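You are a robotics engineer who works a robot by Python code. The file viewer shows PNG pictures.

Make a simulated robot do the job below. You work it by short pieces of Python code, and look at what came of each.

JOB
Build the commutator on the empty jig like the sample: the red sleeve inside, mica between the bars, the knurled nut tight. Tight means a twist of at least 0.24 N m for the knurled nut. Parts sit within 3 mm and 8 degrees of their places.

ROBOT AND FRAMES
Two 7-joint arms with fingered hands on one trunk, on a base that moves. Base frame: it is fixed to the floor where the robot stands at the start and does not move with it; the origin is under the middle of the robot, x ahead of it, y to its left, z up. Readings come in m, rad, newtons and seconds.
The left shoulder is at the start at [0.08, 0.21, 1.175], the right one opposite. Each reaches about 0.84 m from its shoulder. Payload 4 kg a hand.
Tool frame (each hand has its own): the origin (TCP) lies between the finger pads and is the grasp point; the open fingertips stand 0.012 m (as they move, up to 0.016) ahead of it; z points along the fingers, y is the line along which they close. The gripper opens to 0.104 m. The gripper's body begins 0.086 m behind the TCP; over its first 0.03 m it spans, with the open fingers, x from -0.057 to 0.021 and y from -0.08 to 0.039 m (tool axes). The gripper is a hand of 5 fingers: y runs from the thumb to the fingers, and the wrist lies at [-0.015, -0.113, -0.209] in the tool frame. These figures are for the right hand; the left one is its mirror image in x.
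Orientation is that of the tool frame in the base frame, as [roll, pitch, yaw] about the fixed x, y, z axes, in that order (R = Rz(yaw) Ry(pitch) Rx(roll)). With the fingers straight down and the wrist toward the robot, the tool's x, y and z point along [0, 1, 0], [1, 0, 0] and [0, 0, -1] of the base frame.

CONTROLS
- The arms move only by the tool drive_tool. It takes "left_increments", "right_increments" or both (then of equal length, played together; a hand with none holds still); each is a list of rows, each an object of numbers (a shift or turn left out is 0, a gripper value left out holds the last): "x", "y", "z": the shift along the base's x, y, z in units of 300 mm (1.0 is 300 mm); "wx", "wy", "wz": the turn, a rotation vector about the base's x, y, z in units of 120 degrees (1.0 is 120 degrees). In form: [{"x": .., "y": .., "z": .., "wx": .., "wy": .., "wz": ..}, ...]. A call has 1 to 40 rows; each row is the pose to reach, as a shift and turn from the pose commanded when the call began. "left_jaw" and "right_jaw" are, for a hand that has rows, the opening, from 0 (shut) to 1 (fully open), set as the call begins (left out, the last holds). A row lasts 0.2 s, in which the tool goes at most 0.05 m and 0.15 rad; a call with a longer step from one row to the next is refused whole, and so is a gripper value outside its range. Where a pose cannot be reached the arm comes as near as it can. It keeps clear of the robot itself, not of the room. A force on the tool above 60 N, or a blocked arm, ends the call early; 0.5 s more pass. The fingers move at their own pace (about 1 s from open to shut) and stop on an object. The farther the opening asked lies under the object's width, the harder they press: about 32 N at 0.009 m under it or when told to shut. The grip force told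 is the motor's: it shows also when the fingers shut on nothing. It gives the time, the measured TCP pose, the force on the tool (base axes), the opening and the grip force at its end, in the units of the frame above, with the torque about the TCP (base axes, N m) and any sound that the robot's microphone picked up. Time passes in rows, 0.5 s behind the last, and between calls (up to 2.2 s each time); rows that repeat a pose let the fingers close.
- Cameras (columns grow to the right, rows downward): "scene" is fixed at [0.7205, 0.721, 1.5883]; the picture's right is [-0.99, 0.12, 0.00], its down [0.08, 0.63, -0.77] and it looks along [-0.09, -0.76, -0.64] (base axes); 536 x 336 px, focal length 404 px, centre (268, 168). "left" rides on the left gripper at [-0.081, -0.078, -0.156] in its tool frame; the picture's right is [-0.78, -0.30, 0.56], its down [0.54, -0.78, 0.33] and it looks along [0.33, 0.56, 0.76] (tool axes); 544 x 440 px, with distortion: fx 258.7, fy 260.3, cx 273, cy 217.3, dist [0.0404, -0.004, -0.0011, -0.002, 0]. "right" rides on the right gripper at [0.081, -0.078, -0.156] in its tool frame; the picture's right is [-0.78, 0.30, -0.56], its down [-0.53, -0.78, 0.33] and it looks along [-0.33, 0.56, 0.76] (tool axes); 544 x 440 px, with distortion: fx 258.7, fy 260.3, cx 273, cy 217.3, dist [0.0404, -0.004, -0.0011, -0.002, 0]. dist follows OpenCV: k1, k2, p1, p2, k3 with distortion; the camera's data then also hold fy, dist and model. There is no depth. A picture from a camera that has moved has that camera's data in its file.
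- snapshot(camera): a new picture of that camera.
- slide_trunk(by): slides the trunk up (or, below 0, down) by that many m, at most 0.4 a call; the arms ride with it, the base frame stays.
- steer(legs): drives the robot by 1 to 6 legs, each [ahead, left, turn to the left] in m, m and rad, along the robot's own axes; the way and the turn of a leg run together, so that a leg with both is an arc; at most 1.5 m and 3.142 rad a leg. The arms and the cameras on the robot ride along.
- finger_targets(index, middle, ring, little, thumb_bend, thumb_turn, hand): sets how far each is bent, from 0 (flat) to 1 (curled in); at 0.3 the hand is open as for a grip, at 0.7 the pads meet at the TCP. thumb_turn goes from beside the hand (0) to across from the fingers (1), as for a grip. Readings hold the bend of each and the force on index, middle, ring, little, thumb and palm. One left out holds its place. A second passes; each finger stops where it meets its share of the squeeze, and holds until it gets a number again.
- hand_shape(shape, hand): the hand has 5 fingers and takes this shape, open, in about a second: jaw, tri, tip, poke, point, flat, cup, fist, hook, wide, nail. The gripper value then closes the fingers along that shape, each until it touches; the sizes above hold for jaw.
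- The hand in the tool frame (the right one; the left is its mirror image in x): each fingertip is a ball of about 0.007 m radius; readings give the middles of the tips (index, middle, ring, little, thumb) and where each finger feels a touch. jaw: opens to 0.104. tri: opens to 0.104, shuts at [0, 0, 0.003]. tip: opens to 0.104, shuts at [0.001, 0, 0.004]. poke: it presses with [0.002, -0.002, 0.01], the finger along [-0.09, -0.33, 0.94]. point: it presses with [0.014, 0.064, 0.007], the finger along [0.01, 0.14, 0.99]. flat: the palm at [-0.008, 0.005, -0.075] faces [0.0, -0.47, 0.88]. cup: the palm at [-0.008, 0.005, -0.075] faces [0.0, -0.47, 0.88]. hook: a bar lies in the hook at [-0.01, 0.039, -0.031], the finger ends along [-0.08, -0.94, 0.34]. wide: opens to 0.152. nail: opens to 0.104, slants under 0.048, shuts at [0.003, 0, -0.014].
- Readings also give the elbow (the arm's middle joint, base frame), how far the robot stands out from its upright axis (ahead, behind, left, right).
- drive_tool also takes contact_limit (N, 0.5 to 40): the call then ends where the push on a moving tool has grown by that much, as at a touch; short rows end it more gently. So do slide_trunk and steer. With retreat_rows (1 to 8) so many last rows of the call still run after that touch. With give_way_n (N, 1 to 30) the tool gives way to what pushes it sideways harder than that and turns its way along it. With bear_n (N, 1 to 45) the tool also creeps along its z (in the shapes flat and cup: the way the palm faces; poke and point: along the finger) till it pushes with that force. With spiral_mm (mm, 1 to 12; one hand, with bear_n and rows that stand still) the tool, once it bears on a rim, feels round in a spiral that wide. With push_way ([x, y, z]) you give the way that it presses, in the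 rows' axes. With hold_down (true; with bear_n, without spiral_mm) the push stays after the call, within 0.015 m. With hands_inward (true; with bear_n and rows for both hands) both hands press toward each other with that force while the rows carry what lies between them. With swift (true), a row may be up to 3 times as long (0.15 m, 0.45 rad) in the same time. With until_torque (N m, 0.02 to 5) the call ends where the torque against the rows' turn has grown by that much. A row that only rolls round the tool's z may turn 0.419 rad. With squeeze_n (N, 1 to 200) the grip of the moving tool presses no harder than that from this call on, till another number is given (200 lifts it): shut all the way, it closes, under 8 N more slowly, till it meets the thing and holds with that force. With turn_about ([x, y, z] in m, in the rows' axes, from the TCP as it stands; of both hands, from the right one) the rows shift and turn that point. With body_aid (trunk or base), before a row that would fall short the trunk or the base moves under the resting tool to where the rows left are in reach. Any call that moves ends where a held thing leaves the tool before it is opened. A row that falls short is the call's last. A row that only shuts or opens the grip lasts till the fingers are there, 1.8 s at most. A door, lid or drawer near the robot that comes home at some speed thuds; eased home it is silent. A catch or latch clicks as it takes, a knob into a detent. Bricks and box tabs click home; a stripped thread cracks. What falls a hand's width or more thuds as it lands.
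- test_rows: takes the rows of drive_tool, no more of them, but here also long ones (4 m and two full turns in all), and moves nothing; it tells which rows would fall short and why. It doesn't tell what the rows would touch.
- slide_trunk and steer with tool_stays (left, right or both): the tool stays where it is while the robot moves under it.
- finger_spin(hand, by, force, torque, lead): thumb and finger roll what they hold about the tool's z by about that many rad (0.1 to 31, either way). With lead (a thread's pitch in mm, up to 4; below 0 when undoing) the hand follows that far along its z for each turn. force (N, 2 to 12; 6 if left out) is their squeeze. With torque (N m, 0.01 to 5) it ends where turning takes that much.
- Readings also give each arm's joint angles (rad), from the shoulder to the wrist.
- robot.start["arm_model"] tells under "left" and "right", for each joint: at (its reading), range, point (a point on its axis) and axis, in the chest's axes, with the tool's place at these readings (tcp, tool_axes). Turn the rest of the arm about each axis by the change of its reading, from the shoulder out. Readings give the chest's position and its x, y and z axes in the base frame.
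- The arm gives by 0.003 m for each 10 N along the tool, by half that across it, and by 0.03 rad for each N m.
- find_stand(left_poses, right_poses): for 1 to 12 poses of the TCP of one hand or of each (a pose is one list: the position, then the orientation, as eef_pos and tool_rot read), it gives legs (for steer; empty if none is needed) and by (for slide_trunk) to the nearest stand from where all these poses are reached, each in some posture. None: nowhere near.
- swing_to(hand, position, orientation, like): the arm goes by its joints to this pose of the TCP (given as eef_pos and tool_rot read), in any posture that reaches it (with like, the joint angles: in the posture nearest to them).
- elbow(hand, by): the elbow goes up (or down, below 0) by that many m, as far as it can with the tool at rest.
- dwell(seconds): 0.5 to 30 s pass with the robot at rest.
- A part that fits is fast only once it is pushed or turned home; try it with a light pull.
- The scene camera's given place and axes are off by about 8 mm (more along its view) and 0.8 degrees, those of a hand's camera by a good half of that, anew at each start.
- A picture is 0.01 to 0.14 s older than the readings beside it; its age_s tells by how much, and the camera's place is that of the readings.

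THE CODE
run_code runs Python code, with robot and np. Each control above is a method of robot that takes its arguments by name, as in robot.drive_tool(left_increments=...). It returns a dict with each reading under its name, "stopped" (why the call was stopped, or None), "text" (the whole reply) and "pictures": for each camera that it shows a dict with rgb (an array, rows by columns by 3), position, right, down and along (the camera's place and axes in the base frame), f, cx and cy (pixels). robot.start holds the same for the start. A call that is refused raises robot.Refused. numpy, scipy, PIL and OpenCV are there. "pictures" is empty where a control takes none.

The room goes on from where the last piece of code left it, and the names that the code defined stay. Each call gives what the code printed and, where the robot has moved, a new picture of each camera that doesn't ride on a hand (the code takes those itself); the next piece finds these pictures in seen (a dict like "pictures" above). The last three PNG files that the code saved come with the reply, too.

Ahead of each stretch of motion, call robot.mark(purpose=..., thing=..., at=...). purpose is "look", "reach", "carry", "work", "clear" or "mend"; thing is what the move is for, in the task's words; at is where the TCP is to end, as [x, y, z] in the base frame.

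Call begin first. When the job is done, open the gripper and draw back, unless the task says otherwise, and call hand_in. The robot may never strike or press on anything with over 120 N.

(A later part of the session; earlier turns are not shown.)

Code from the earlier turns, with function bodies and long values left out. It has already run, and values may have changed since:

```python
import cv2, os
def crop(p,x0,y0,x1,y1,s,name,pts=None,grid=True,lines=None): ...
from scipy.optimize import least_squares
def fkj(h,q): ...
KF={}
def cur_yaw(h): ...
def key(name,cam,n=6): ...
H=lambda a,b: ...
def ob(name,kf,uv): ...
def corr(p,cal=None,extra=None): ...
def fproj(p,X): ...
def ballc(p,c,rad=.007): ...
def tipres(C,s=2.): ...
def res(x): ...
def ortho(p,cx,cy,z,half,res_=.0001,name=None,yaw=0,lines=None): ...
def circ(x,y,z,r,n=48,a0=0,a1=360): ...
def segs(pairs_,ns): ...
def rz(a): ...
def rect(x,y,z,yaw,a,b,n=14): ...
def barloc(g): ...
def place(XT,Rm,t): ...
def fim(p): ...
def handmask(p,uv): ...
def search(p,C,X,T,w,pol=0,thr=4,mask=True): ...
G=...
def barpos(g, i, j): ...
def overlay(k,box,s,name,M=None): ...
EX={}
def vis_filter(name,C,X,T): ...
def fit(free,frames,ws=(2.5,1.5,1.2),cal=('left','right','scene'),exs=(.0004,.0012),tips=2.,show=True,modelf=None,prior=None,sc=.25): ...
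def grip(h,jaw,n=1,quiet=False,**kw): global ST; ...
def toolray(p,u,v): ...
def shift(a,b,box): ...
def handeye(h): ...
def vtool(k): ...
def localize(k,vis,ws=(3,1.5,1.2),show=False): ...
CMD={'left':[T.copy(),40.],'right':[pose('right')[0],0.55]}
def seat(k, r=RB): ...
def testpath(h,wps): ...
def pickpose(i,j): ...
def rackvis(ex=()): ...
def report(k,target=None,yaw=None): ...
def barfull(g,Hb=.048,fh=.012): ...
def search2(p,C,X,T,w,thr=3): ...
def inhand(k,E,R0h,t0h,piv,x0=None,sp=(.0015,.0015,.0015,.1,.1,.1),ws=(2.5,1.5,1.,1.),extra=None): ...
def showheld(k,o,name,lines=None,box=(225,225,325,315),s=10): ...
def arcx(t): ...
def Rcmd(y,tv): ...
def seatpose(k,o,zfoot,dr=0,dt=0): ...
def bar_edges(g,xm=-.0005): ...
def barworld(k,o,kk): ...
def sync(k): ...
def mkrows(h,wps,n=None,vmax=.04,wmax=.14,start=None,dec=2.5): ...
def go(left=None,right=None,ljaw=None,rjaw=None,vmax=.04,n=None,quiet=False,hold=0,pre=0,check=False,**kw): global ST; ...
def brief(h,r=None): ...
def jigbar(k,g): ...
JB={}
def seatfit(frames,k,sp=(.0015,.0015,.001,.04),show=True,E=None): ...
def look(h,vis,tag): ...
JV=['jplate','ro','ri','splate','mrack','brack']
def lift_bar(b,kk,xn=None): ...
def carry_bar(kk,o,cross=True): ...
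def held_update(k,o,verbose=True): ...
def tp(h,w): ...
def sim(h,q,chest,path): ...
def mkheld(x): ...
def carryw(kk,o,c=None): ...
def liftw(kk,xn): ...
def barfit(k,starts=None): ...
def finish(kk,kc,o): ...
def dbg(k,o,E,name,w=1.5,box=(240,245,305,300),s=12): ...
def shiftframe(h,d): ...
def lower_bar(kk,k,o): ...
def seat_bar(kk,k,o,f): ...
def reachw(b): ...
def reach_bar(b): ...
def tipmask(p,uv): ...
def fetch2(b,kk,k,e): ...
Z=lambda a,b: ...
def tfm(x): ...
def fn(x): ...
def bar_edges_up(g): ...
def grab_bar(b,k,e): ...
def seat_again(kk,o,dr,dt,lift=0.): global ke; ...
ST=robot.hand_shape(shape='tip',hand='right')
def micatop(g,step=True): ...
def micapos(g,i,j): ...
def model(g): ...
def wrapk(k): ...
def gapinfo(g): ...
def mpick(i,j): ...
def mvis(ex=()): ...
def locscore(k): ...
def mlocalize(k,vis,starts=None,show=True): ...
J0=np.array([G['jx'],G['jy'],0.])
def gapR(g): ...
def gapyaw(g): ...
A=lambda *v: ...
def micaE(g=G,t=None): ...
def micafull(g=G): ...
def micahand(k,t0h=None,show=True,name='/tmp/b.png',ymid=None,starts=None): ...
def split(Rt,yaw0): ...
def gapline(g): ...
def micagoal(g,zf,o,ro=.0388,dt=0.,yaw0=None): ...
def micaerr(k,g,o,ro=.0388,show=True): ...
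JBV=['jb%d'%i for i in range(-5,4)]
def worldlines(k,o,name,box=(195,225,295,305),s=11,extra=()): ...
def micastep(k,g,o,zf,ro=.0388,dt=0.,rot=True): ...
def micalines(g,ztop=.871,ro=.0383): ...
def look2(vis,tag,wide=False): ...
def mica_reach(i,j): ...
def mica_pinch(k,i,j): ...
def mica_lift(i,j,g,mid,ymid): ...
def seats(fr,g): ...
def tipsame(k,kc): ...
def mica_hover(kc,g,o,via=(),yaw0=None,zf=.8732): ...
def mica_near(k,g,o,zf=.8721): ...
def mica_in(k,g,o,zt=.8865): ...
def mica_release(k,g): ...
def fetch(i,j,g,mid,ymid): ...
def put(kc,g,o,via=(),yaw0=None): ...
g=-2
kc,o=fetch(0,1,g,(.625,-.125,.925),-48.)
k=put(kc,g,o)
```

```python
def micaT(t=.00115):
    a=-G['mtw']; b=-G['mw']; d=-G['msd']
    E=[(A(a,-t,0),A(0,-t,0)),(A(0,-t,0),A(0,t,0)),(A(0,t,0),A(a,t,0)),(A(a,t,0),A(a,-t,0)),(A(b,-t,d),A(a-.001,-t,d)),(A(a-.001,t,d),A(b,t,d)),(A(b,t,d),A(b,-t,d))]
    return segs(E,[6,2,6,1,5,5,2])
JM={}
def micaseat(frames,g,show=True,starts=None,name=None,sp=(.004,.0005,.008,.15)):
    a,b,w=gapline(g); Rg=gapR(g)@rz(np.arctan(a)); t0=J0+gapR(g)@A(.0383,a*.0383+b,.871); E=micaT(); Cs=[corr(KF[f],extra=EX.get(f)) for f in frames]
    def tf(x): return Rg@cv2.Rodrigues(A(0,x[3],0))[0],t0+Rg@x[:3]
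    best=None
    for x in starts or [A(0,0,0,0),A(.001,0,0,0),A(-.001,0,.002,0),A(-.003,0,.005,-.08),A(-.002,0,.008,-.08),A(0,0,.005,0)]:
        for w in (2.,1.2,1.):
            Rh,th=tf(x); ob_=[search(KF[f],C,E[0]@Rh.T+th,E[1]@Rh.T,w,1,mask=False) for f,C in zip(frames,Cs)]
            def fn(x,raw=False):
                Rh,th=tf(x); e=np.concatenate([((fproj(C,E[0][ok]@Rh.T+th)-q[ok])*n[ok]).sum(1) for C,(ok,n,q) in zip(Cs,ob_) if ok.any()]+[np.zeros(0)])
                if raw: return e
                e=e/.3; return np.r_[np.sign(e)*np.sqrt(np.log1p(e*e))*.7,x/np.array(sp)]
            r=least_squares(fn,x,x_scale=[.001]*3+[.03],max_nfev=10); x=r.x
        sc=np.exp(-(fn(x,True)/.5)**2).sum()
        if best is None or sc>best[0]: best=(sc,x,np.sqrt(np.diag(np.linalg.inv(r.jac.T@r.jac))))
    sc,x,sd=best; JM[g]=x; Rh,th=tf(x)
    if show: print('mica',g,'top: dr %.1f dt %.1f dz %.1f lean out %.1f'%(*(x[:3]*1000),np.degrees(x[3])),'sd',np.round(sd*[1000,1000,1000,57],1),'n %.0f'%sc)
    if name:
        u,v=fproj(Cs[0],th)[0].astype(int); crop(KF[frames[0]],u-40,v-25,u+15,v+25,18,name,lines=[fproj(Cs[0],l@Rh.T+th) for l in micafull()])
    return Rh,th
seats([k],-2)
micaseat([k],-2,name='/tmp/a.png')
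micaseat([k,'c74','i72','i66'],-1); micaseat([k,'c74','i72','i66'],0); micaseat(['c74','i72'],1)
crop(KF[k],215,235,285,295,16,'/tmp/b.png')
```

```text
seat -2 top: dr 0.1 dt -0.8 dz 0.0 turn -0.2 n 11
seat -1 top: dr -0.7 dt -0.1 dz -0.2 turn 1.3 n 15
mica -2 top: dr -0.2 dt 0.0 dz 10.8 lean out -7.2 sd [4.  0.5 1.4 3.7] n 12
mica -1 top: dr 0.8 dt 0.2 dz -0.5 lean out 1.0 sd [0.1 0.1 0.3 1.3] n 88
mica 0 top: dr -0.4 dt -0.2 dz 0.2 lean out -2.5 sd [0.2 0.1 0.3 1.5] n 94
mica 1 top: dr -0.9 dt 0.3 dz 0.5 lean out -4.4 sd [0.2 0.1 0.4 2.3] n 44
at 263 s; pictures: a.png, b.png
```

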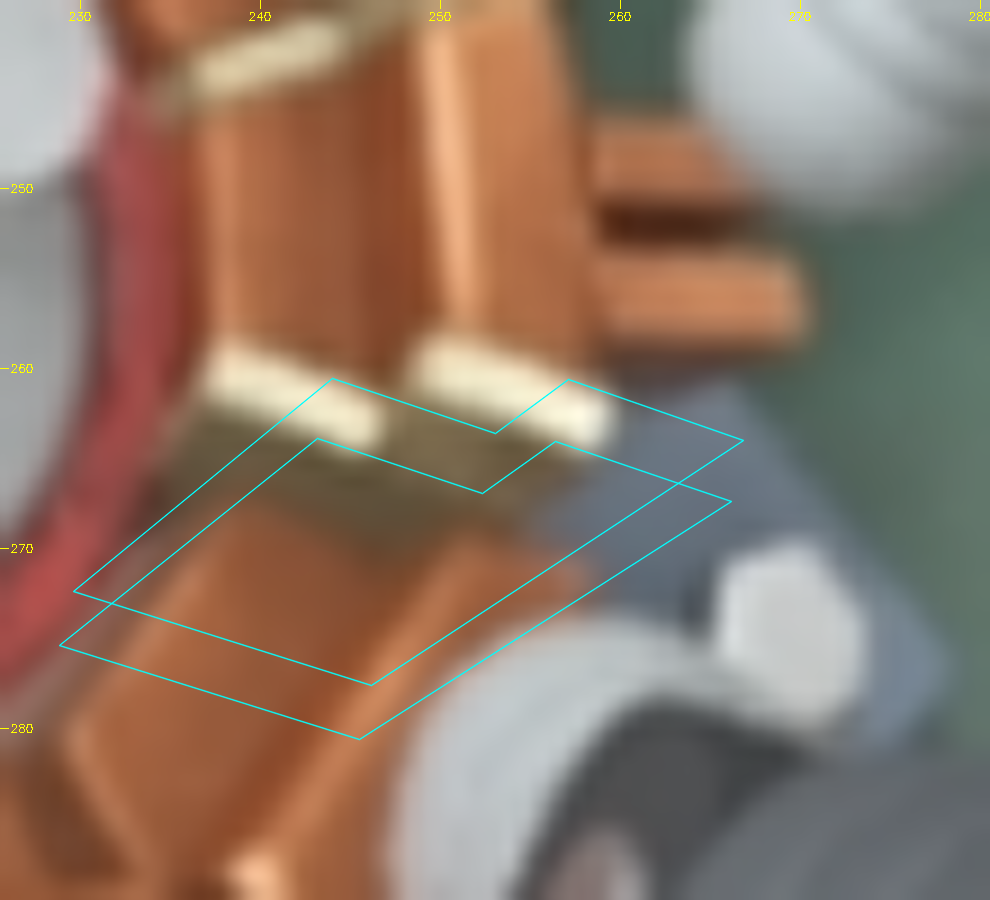

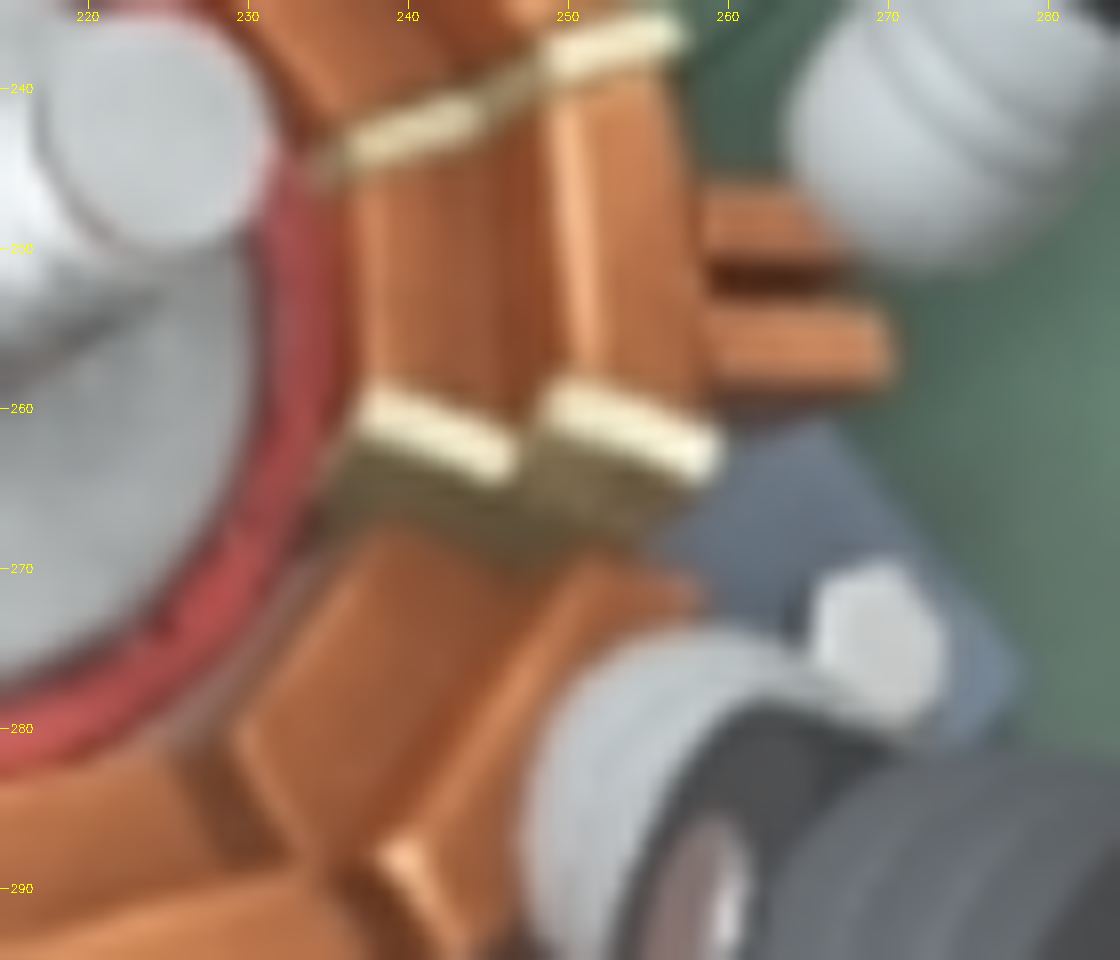

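```python
kk=k
st=[A(dr,dt,dz,l) for dr,dz,l in [(-.004,.006,-.1),(-.005,.008,-.15),(-.006,.010,-.18),(-.007,.011,-.2)] for dt in (0,.0005)]
for s in st: micaseat([k],-2,starts=[s],sp=(.02,.0005,.02,.4))
Rh,th=micaseat([k],-2,starts=st,sp=(.02,.0005,.02,.4),name='/tmp/a.png')
P=(micafull()[0]@Rh.T+th-J0)@gapR(-2); print(np.round(P*1000,1))
```

```text
mica -2 top: dr -6.3 dt 0.0 dz 10.4 lean out -8.5 sd [0.6 0.5 1.2 2.6] n 21
mica -2 top: dr -6.3 dt 0.0 dz 10.4 lean out -8.2 sd [0.6 0.5 1.2 2.7] n 21
mica -2 top: dr -6.3 dt 0.0 dz 10.4 lean out -8.2 sd [0.6 0.5 1.2 2.7] n 21
mica -2 top: dr -6.3 dt 0.0 dz 10.5 lean out -8.7 sd [0.6 0.5 1.2 2.7] n 21
mica -2 top: dr -6.3 dt 0.0 dz 10.4 lean out -8.5 sd [0.6 0.5 1.2 2.7] n 21
mica -2 top: dr -6.3 dt 0.0 dz 10.5 lean out -8.5 sd [0.6 0.5 1.2 2.8] n 21
mica -2 top: dr -6.3 dt 0.0 dz 10.5 lean out -8.7 sd [0.6 0.5 1.2 2.7] n 21
mica -2 top: dr -6.3 dt 0.1 dz 10.4 lean out -8.7 sd [0.6 0.5 1.2 2.8] n 21
mica -2 top: dr -6.3 dt 0.0 dz 10.4 lean out -8.2 sd [0.6 0.5 1.2 2.7] n 21
[[ 32.    0.8 881.4]
 [ 24.1   0.7 880.3]
 [ 25.2   0.7 872.5]
 [ 17.8   0.7 871.4]
 [ 22.8   0.7 836.2]
 [ 38.2   0.9 838.4]
 [ 32.    0.8 881.4]]
at 263 s; pictures: a.png
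```

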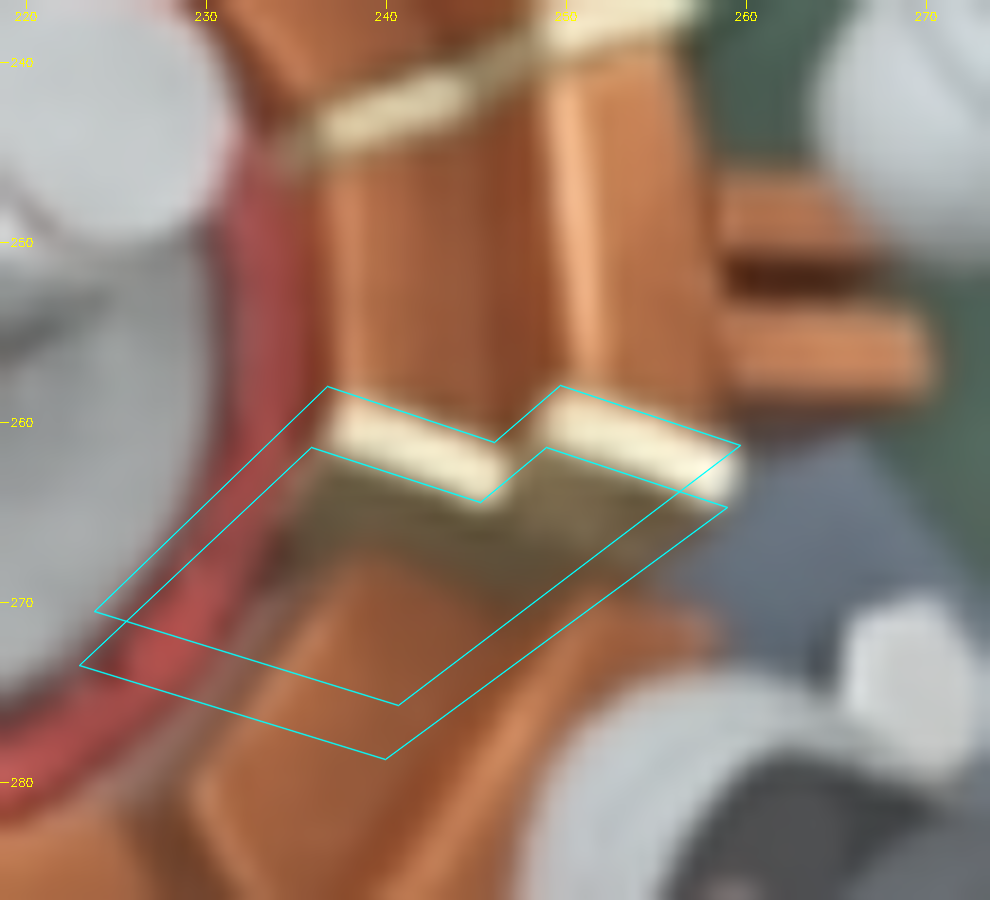

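```python
g=-2; JB[-2]=np.array([.0005,-.0004,.0001,np.radians(-.9)]); JB[-1]=np.array([-.0009,-.0001,0,np.radians(.5)])
Rg=gapR(g); y,tv=CMD['right'][1:]; Rt=Rcmd(y,tv)
C0=J0+Rg@A(.0280,-.0005,.8785); P=C0-Rt@A(.001,-.0003,.0035); print(P,CMD['right'][0])
robot.mark(purpose='mend',thing='mica',at=list(map(float,P)))
go(right=[(A(P[0],P[1],.8872),y,tv,.003),(P,y,tv,.0012)],rjaw=.085,contact_limit=2.0)
print(ST['right_fingertips'])
k2=look2(JV+JBV,'m')
Rh,th=micaseat([k2,kk],-2,starts=[JM[-2]],sp=(.02,.0005,.02,.4),name='/tmp/a.png')
crop(KF[k2],215,235,285,295,16,'/tmp/b.png')
```

```text
[ 0.6555 -0.0744  0.882 ] [ 0.6504 -0.0778  0.8877]
r t 265.8 p [ 0.6543 -0.0758  0.8841] yaw -65.3 F [0.1, -0.9, 0.1] op 0.0105 ff [0.0, 0.0, 0.0, 0.0, 0.0, 0.0] q [ 1.4 -0.7 -1.9  1.6 -1.3 -1.7  1.4] stop stopped in row 9 (right hand): the force on the tool changed by as much as was asked; the 
   reading - aim (mm) [-1.2 -1.4  2.1]
[[0.0008, 0.0113, 0.0045], [-0.0087, -0.0043, -0.0469], [-0.025, -0.0066, -0.0547], [-0.0355, -0.0081, -0.0619], [-0.0002, -0.0135, 0.0015]]
scores [208, 209, 208, 208, 208, 208, 208, 209, 208]
m78 vision TCP [ 0.6559 -0.0743  0.8831] yaw -65.45 tz [ 0.0474 -0.0167] minus aim [0.3 0.1 1.1] minus reading [ 1.6  1.5 -1. ] 
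mica -2 top: dr -6.2 dt 0.1 dz 10.2 lean out -11.8 sd [0.5 0.5 1.1 1.8] n 45
at 266 s; pictures: scene, a.png, b.png
```

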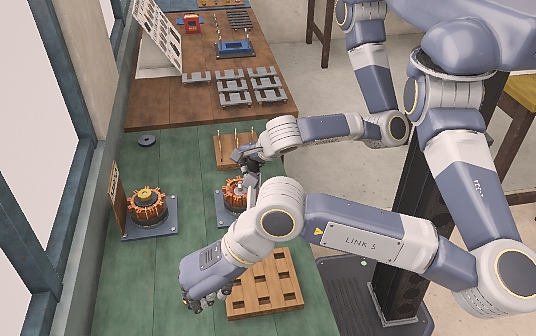

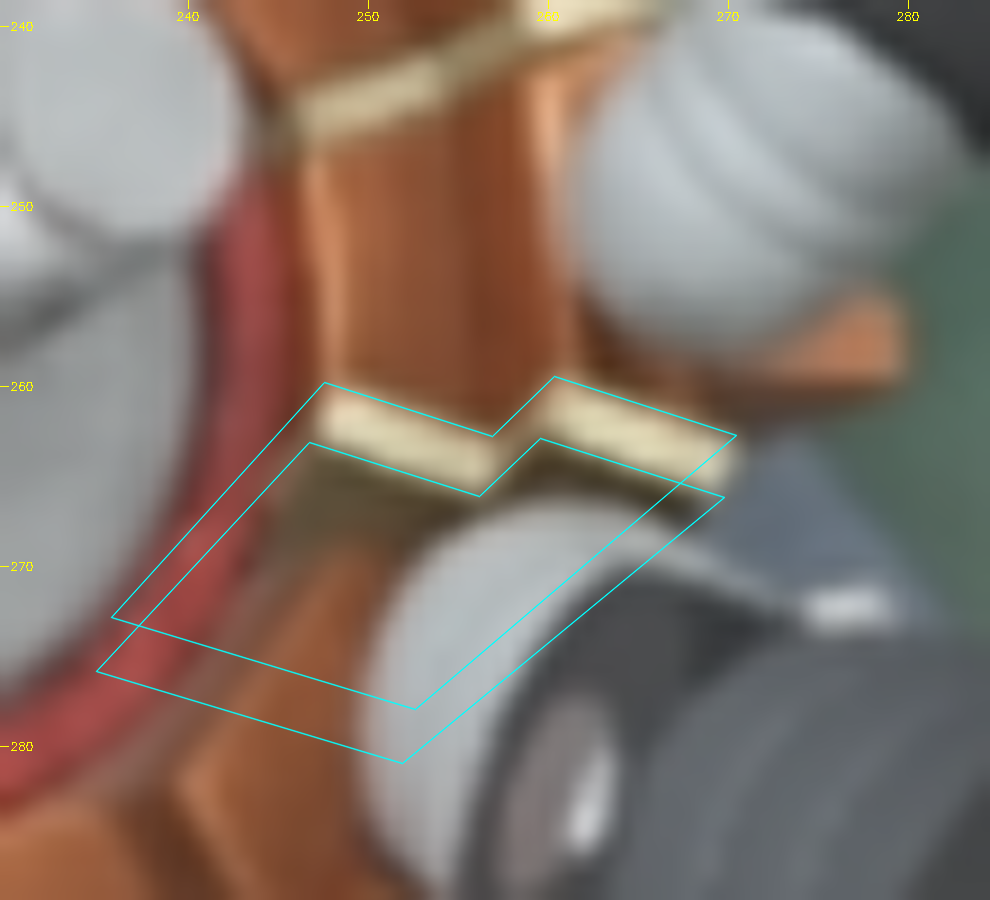

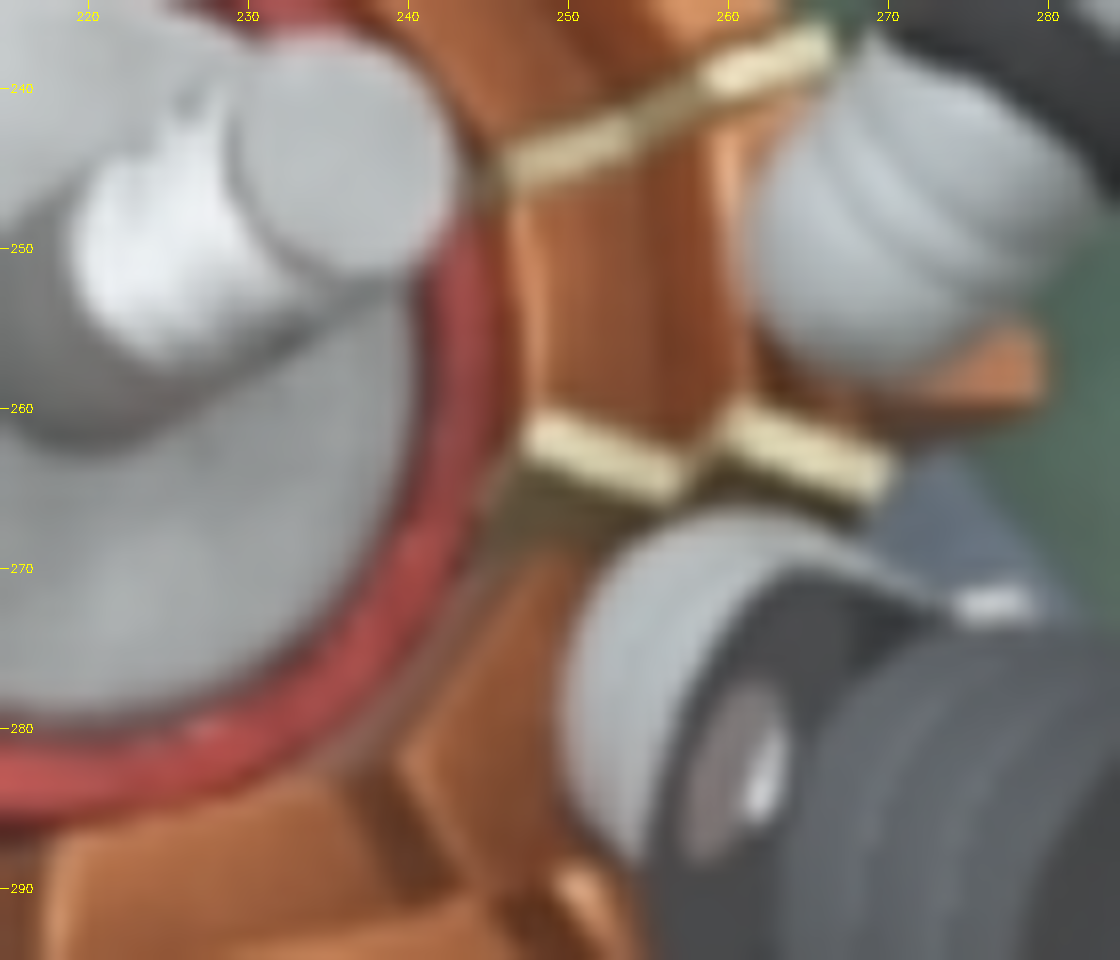

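```python
sync(k2); P=CMD['right'][0]+Rg@A(0,.0003,0)+[0,0,-.0009]
go(right=[(P,y,tv,.001)],rjaw=0.,squeeze_n=6,hold=4)
print(ST['right_fingertips'])
k3=look2(JV+JBV,'m')
C=corr(KF[k3],extra=EX[k3])
crop(KF[k3],215,235,285,295,16,'/tmp/a.png',lines=[fproj(C,l@Rh.T+th) for l in micafull()])
crop(KF[k3],215,235,285,295,16,'/tmp/b.png')
```

```text
r t 267.5 p [ 0.6543 -0.0758  0.8842] yaw -65.3 F [-0.09, 0.03, 0.55] op 0.0001 ff [5.7, 0.1, 0.1, 0.0, 5.6, 0.2] q [ 1.4 -0.7 -1.9  1.6 -1.3 -1.7  1.4] stop 
   > right_touch: [[0.001, -0.0001, 0.0044], -, -, -, [0.0012, -0.0018, 0.0032]]
   reading - aim (mm) [-1.7 -1.3  2. ]
[[0.0023, 0.0041, 0.0049], [-0.0083, -0.003, -0.0547], [-0.0255, -0.0075, -0.0616], [-0.036, -0.007, -0.0679], [-0.0002, -0.0066, 0.0029]]
scores [214, 214, 214, 133, 214, 215, 214, 144, 214]
m79 vision TCP [ 0.6558 -0.0744  0.883 ] yaw -65.44 tz [ 0.0479 -0.0175] minus aim [-0.2  0.2  0.8] minus reading [ 1.5  1.4 -1.2]
at 268 s; pictures: scene, a.png, b.png
```

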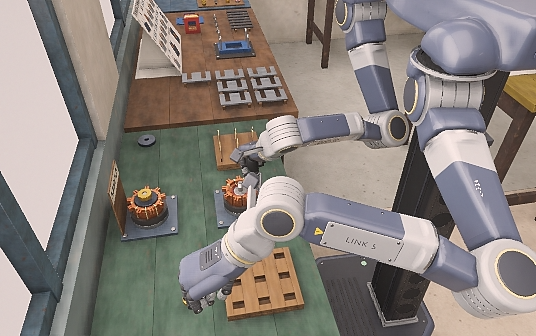

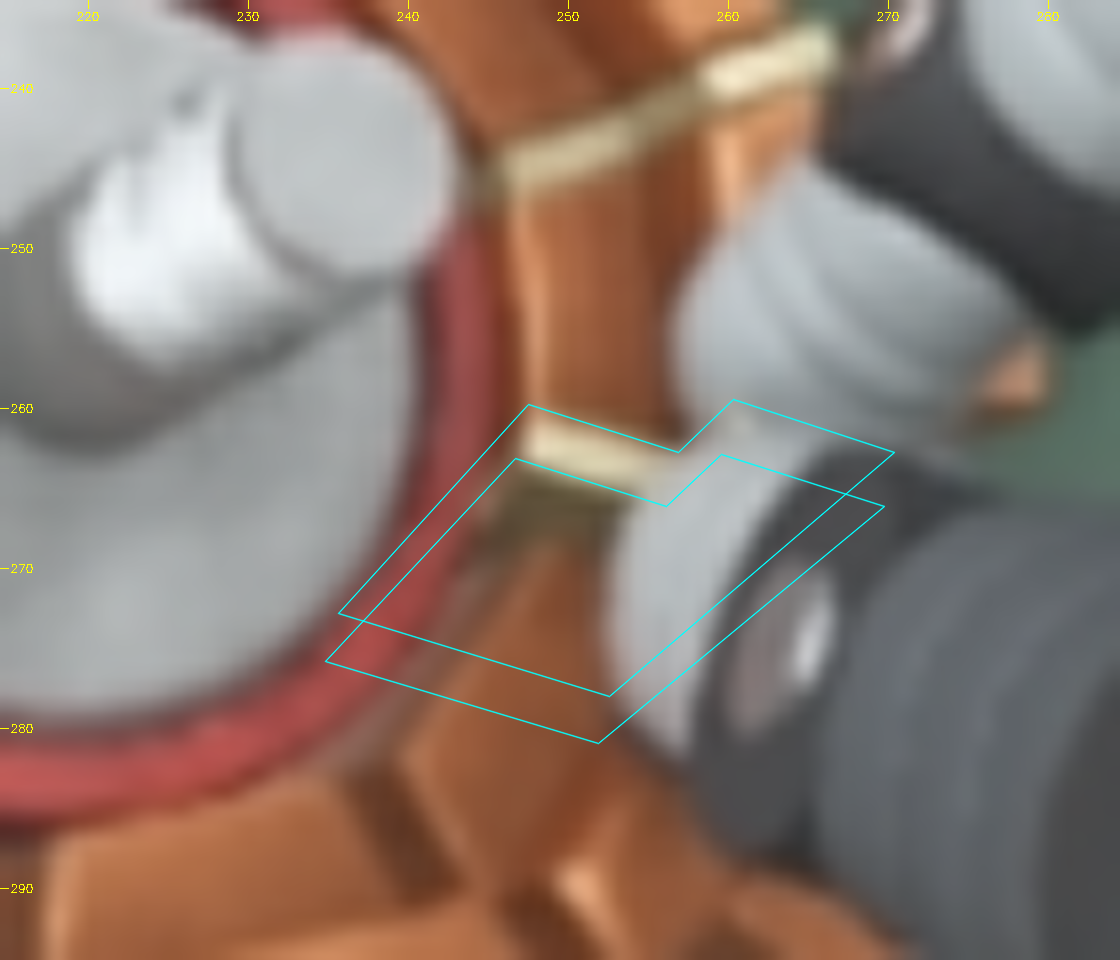

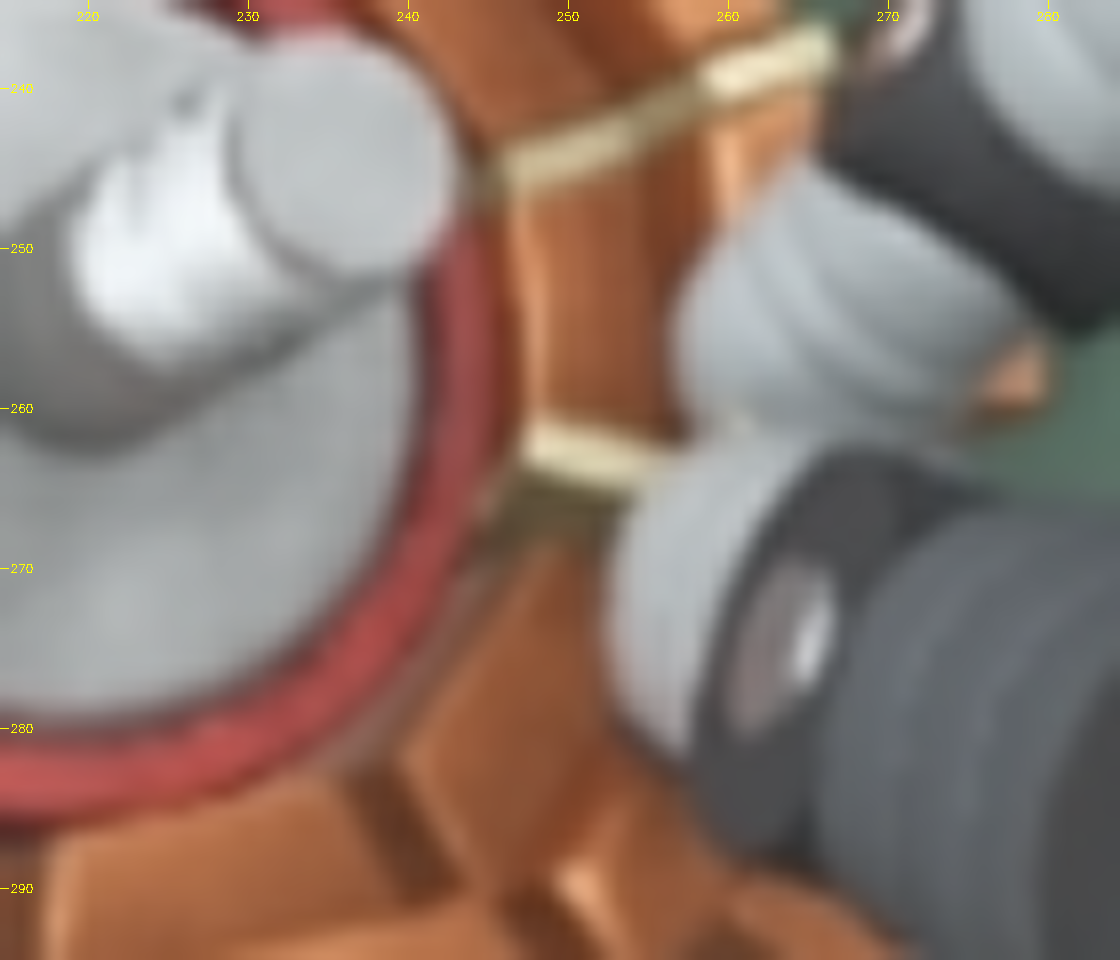

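```python
sync(k3); T,Rt=vtool(k3); Rcm=Rcmd(y,tv)
a_,b_,w_=gapline(g); Rgo=Rg@rz(np.arctan(a_))
lean=np.radians(-12.5); Rm0=Rgo@cv2.Rodrigues(A(0,lean,0))[0]; tm0=th.copy()
tm1=J0+Rg@A(.0386,a_*.0386+b_,.8850)
def wp(s,lift):
    dR=Rgo@cv2.Rodrigues(A(0,lean*(1-s),0))[0]@Rm0.T; tm=tm0+(tm1-tm0)*s; tm[2]=tm0[2]+lift
    yy,tt=split(dR@Rcm,y); return tm+dR@(T-tm0),yy,tt,.0015
W=[wp(.04,.002),wp(.5,.0038),wp(1,tm1[2]-tm0[2])]
print(W[-1],tp('right',W))
go(right=W,check=True,contact_limit=3.0)
print(ST['right_fingertips'])
k4=look2(JV+JBV,'m'); C=corr(KF[k4],extra=EX[k4])
crop(KF[k4],205,235,285,305,14,'/tmp/a.png',lines=[fproj(C,l@Rgo.T+tm1) for l in micafull()])
crop(KF[k4],205,235,285,305,14,'/tmp/b.png')
```

```text
(array([ 0.6498, -0.078 ,  0.8874]), np.float64(-65.77869864368607), array([-0.0042,  0.2532, -0.    ]), 0.0015) ['every row is in reach']
r t 269.6 p [ 0.6479 -0.0802  0.888 ] yaw -65.6 F [0.3, -0.5, -0.1] op 0.0001 ff [5.9, 0.1, 0.0, 0.0, 5.9, 0.0] q [ 1.2 -0.5 -1.8  1.8 -1.2 -1.6  1.6] stop 
   > right_touch: [[0.0008, -0.0002, 0.0044], -, -, -, [0.001, -0.0018, 0.0037]]
   reading - aim (mm) [-1.9 -2.2  0.6]
[[0.0006, 0.0057, 0.004], [-0.0093, -0.0018, -0.0578], [-0.0253, -0.0043, -0.0655], [-0.0373, -0.0049, -0.071], [0.0003, -0.0087, 0.003]]
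scores [247, 247, 247, 247, 247, 247, 247, 247, 247]
m80 vision TCP [ 0.6491 -0.0782  0.8874] yaw -65.76 tz [0.2222 0.0984] minus aim [-0.8 -0.3 -0. ] minus reading [ 1.2  2.  -0.6]
at 270 s; pictures: scene, a.png, b.png
```

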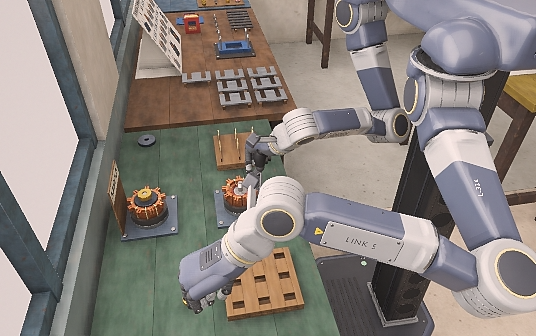

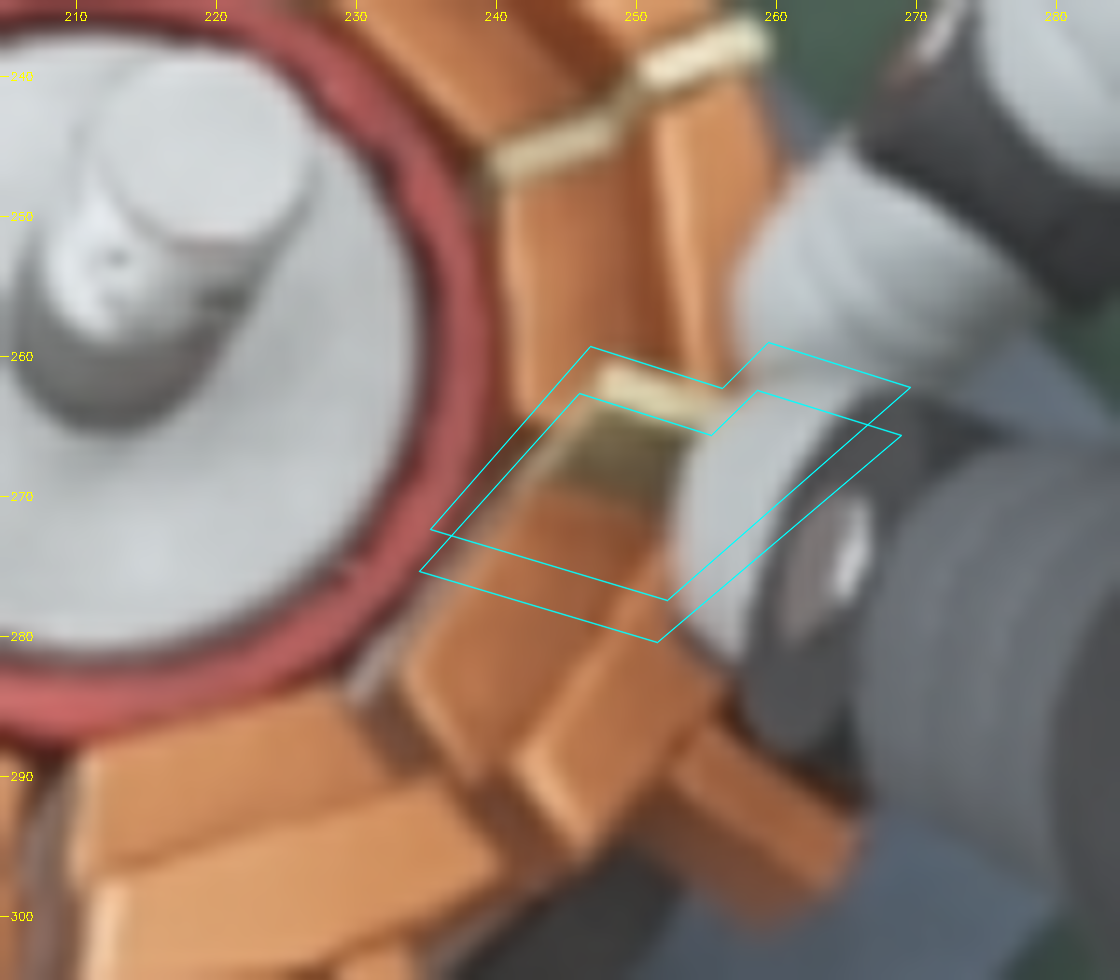

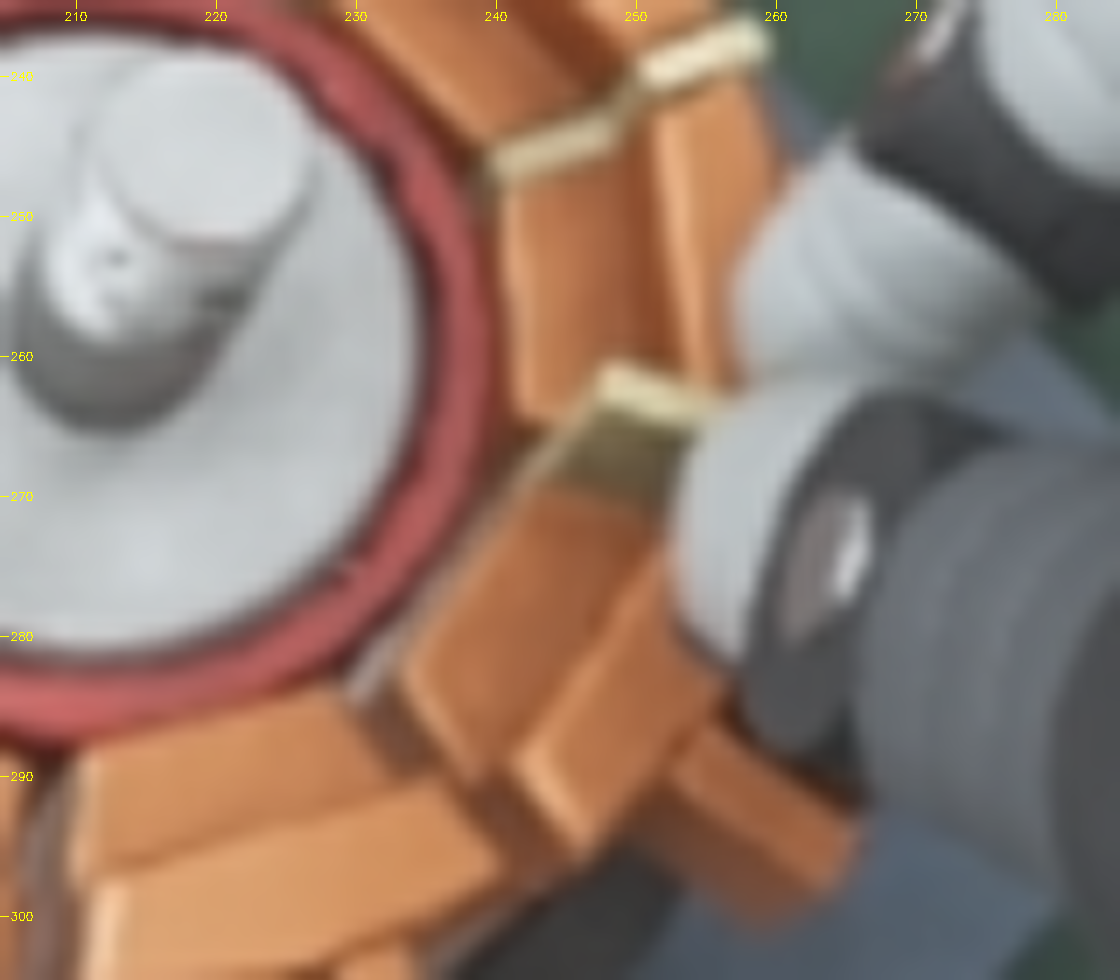

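```python
sync(k4); P,y,tv=CMD['right']
P1=P-Rg@A(.0019,0,0)+[0,0,-.0005]; P2=P1+[0,0,-.0028]
go(right=[(P1,y,tv,.0015),(P2,y,tv,.001)],contact_limit=2.5)
k5=look2(JV+JBV,'m'); C=corr(KF[k5],extra=EX[k5])
tm2=J0+Rg@A(.0383,a_*.0383+b_,.885+vtool(k5)[0][2]-.8874)
crop(KF[k5],205,235,285,305,14,'/tmp/a.png',lines=[fproj(C,l@Rgo.T+tm2) for l in micafull()])
```

```text
r t 271.4 p [ 0.6525 -0.0781  0.8853] yaw -65.6 F [0.1, -0.4, -0.3] op 0.0001 ff [5.6, 0.0, 0.0, 0.0, 5.4, 0.1] q [ 1.2 -0.5 -1.8  1.8 -1.2 -1.6  1.6] stop 
   > right_touch: [[0.0008, 0.0, 0.0034], -, -, -, [0.0012, -0.0015, 0.0032]]
   reading - aim (mm) [ 1.8 -0.9  1.2]
scores [236, 236, 236, 236, 235, 236, 236, 236, 236]
m81 vision TCP [ 0.652  -0.0771  0.8842] yaw -65.72 tz [0.2231 0.0982] minus aim [1.3 0.1 0.1] minus reading [-0.5  1.  -1.1]
at 271 s; pictures: scene, a.png
```

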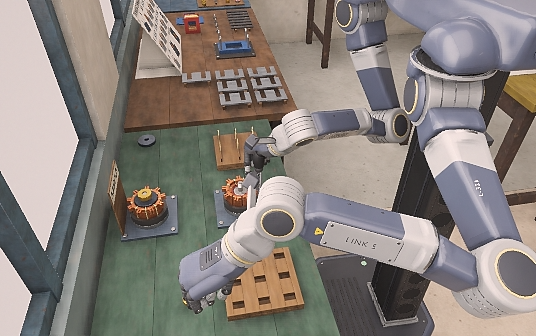

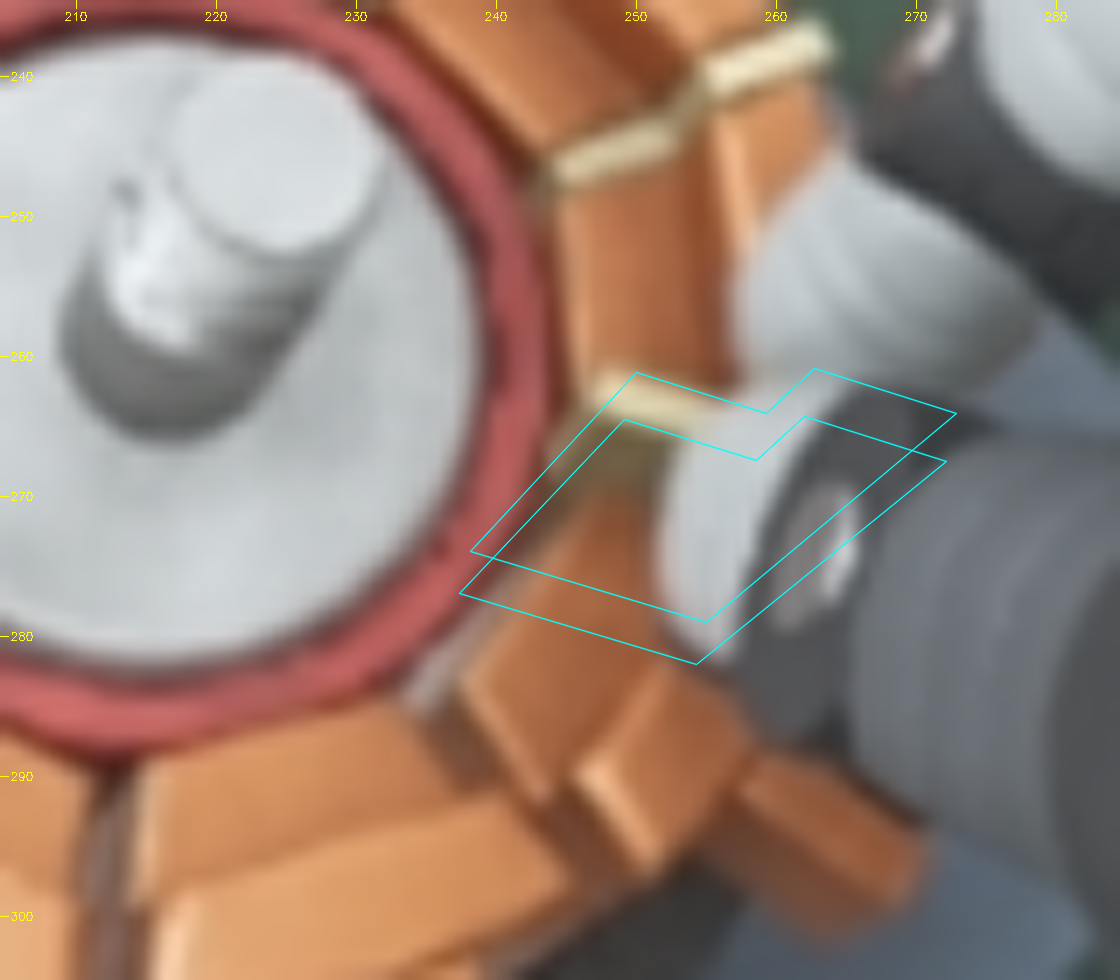

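```python
sync(k5); P,y,tv=CMD['right']
go(right=[(P+[0,0,-.0012],y,tv,.0008)],contact_limit=2.5)
robot.mark(purpose='clear',thing='mica',at=list(map(float,P+[0,0,.02])))
go(right=[(P+[0,0,.003],y,tv,.001)],rjaw=.2,pre=1)
k=look2(JV+JBV,'i'); sync(k)
micaseat([k],-2,name='/tmp/a.png',starts=[A(0,0,0,0),A(.001,0,0,0),A(-.001,0,0,0),A(-.002,0,.003,-.05),A(-.004,0,.007,-.1),A(-.006,0,.01,-.2)])
crop(KF[k],195,225,295,305,11,'/tmp/d.png')
```

```text
r t 272.2 p [ 0.6511 -0.0791  0.8853] yaw -65.6 F [0.5, 0.6, 1.0] op 0.0001 ff [5.6, 0.0, 0.0, 0.1, 6.3, 0.1] q [ 1.2 -0.5 -1.8  1.8 -1.2 -1.6  1.6] stop 
   > right_touch: [[0.0004, 0.0003, 0.0039], -, -, -, [0.0005, -0.0025, 0.0039]]
   reading - aim (mm) [-0.9 -2.   2.3]
r t 275.1 p [ 0.6494 -0.0789  0.8892] yaw -65.6 F [-0.2, -0.1, 0.1] op 0.021 ff [0.0, 0.0, 0.1, 0.0, 0.1, 0.0] q [ 1.2 -0.5 -1.8  1.8 -1.2 -1.6  1.6] stop 
   reading - aim (mm) [-2.6 -1.8  2. ]
scores [236, 236, 236, 236, 236, 236, 237, 236, 237]
i82 vision TCP [ 0.651  -0.0774  0.8871] yaw -65.73 tz [0.2232 0.0979] minus aim [-0.9 -0.2 -0.2] minus reading [ 1.6  1.5 -2.1] 
mica -2 top: dr -1.5 dt -0.1 dz 1.1 lean out -6.5 sd [0.4 0.5 1.3 2.4] n 23
at 275 s; pictures: scene, a.png, d.png
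```

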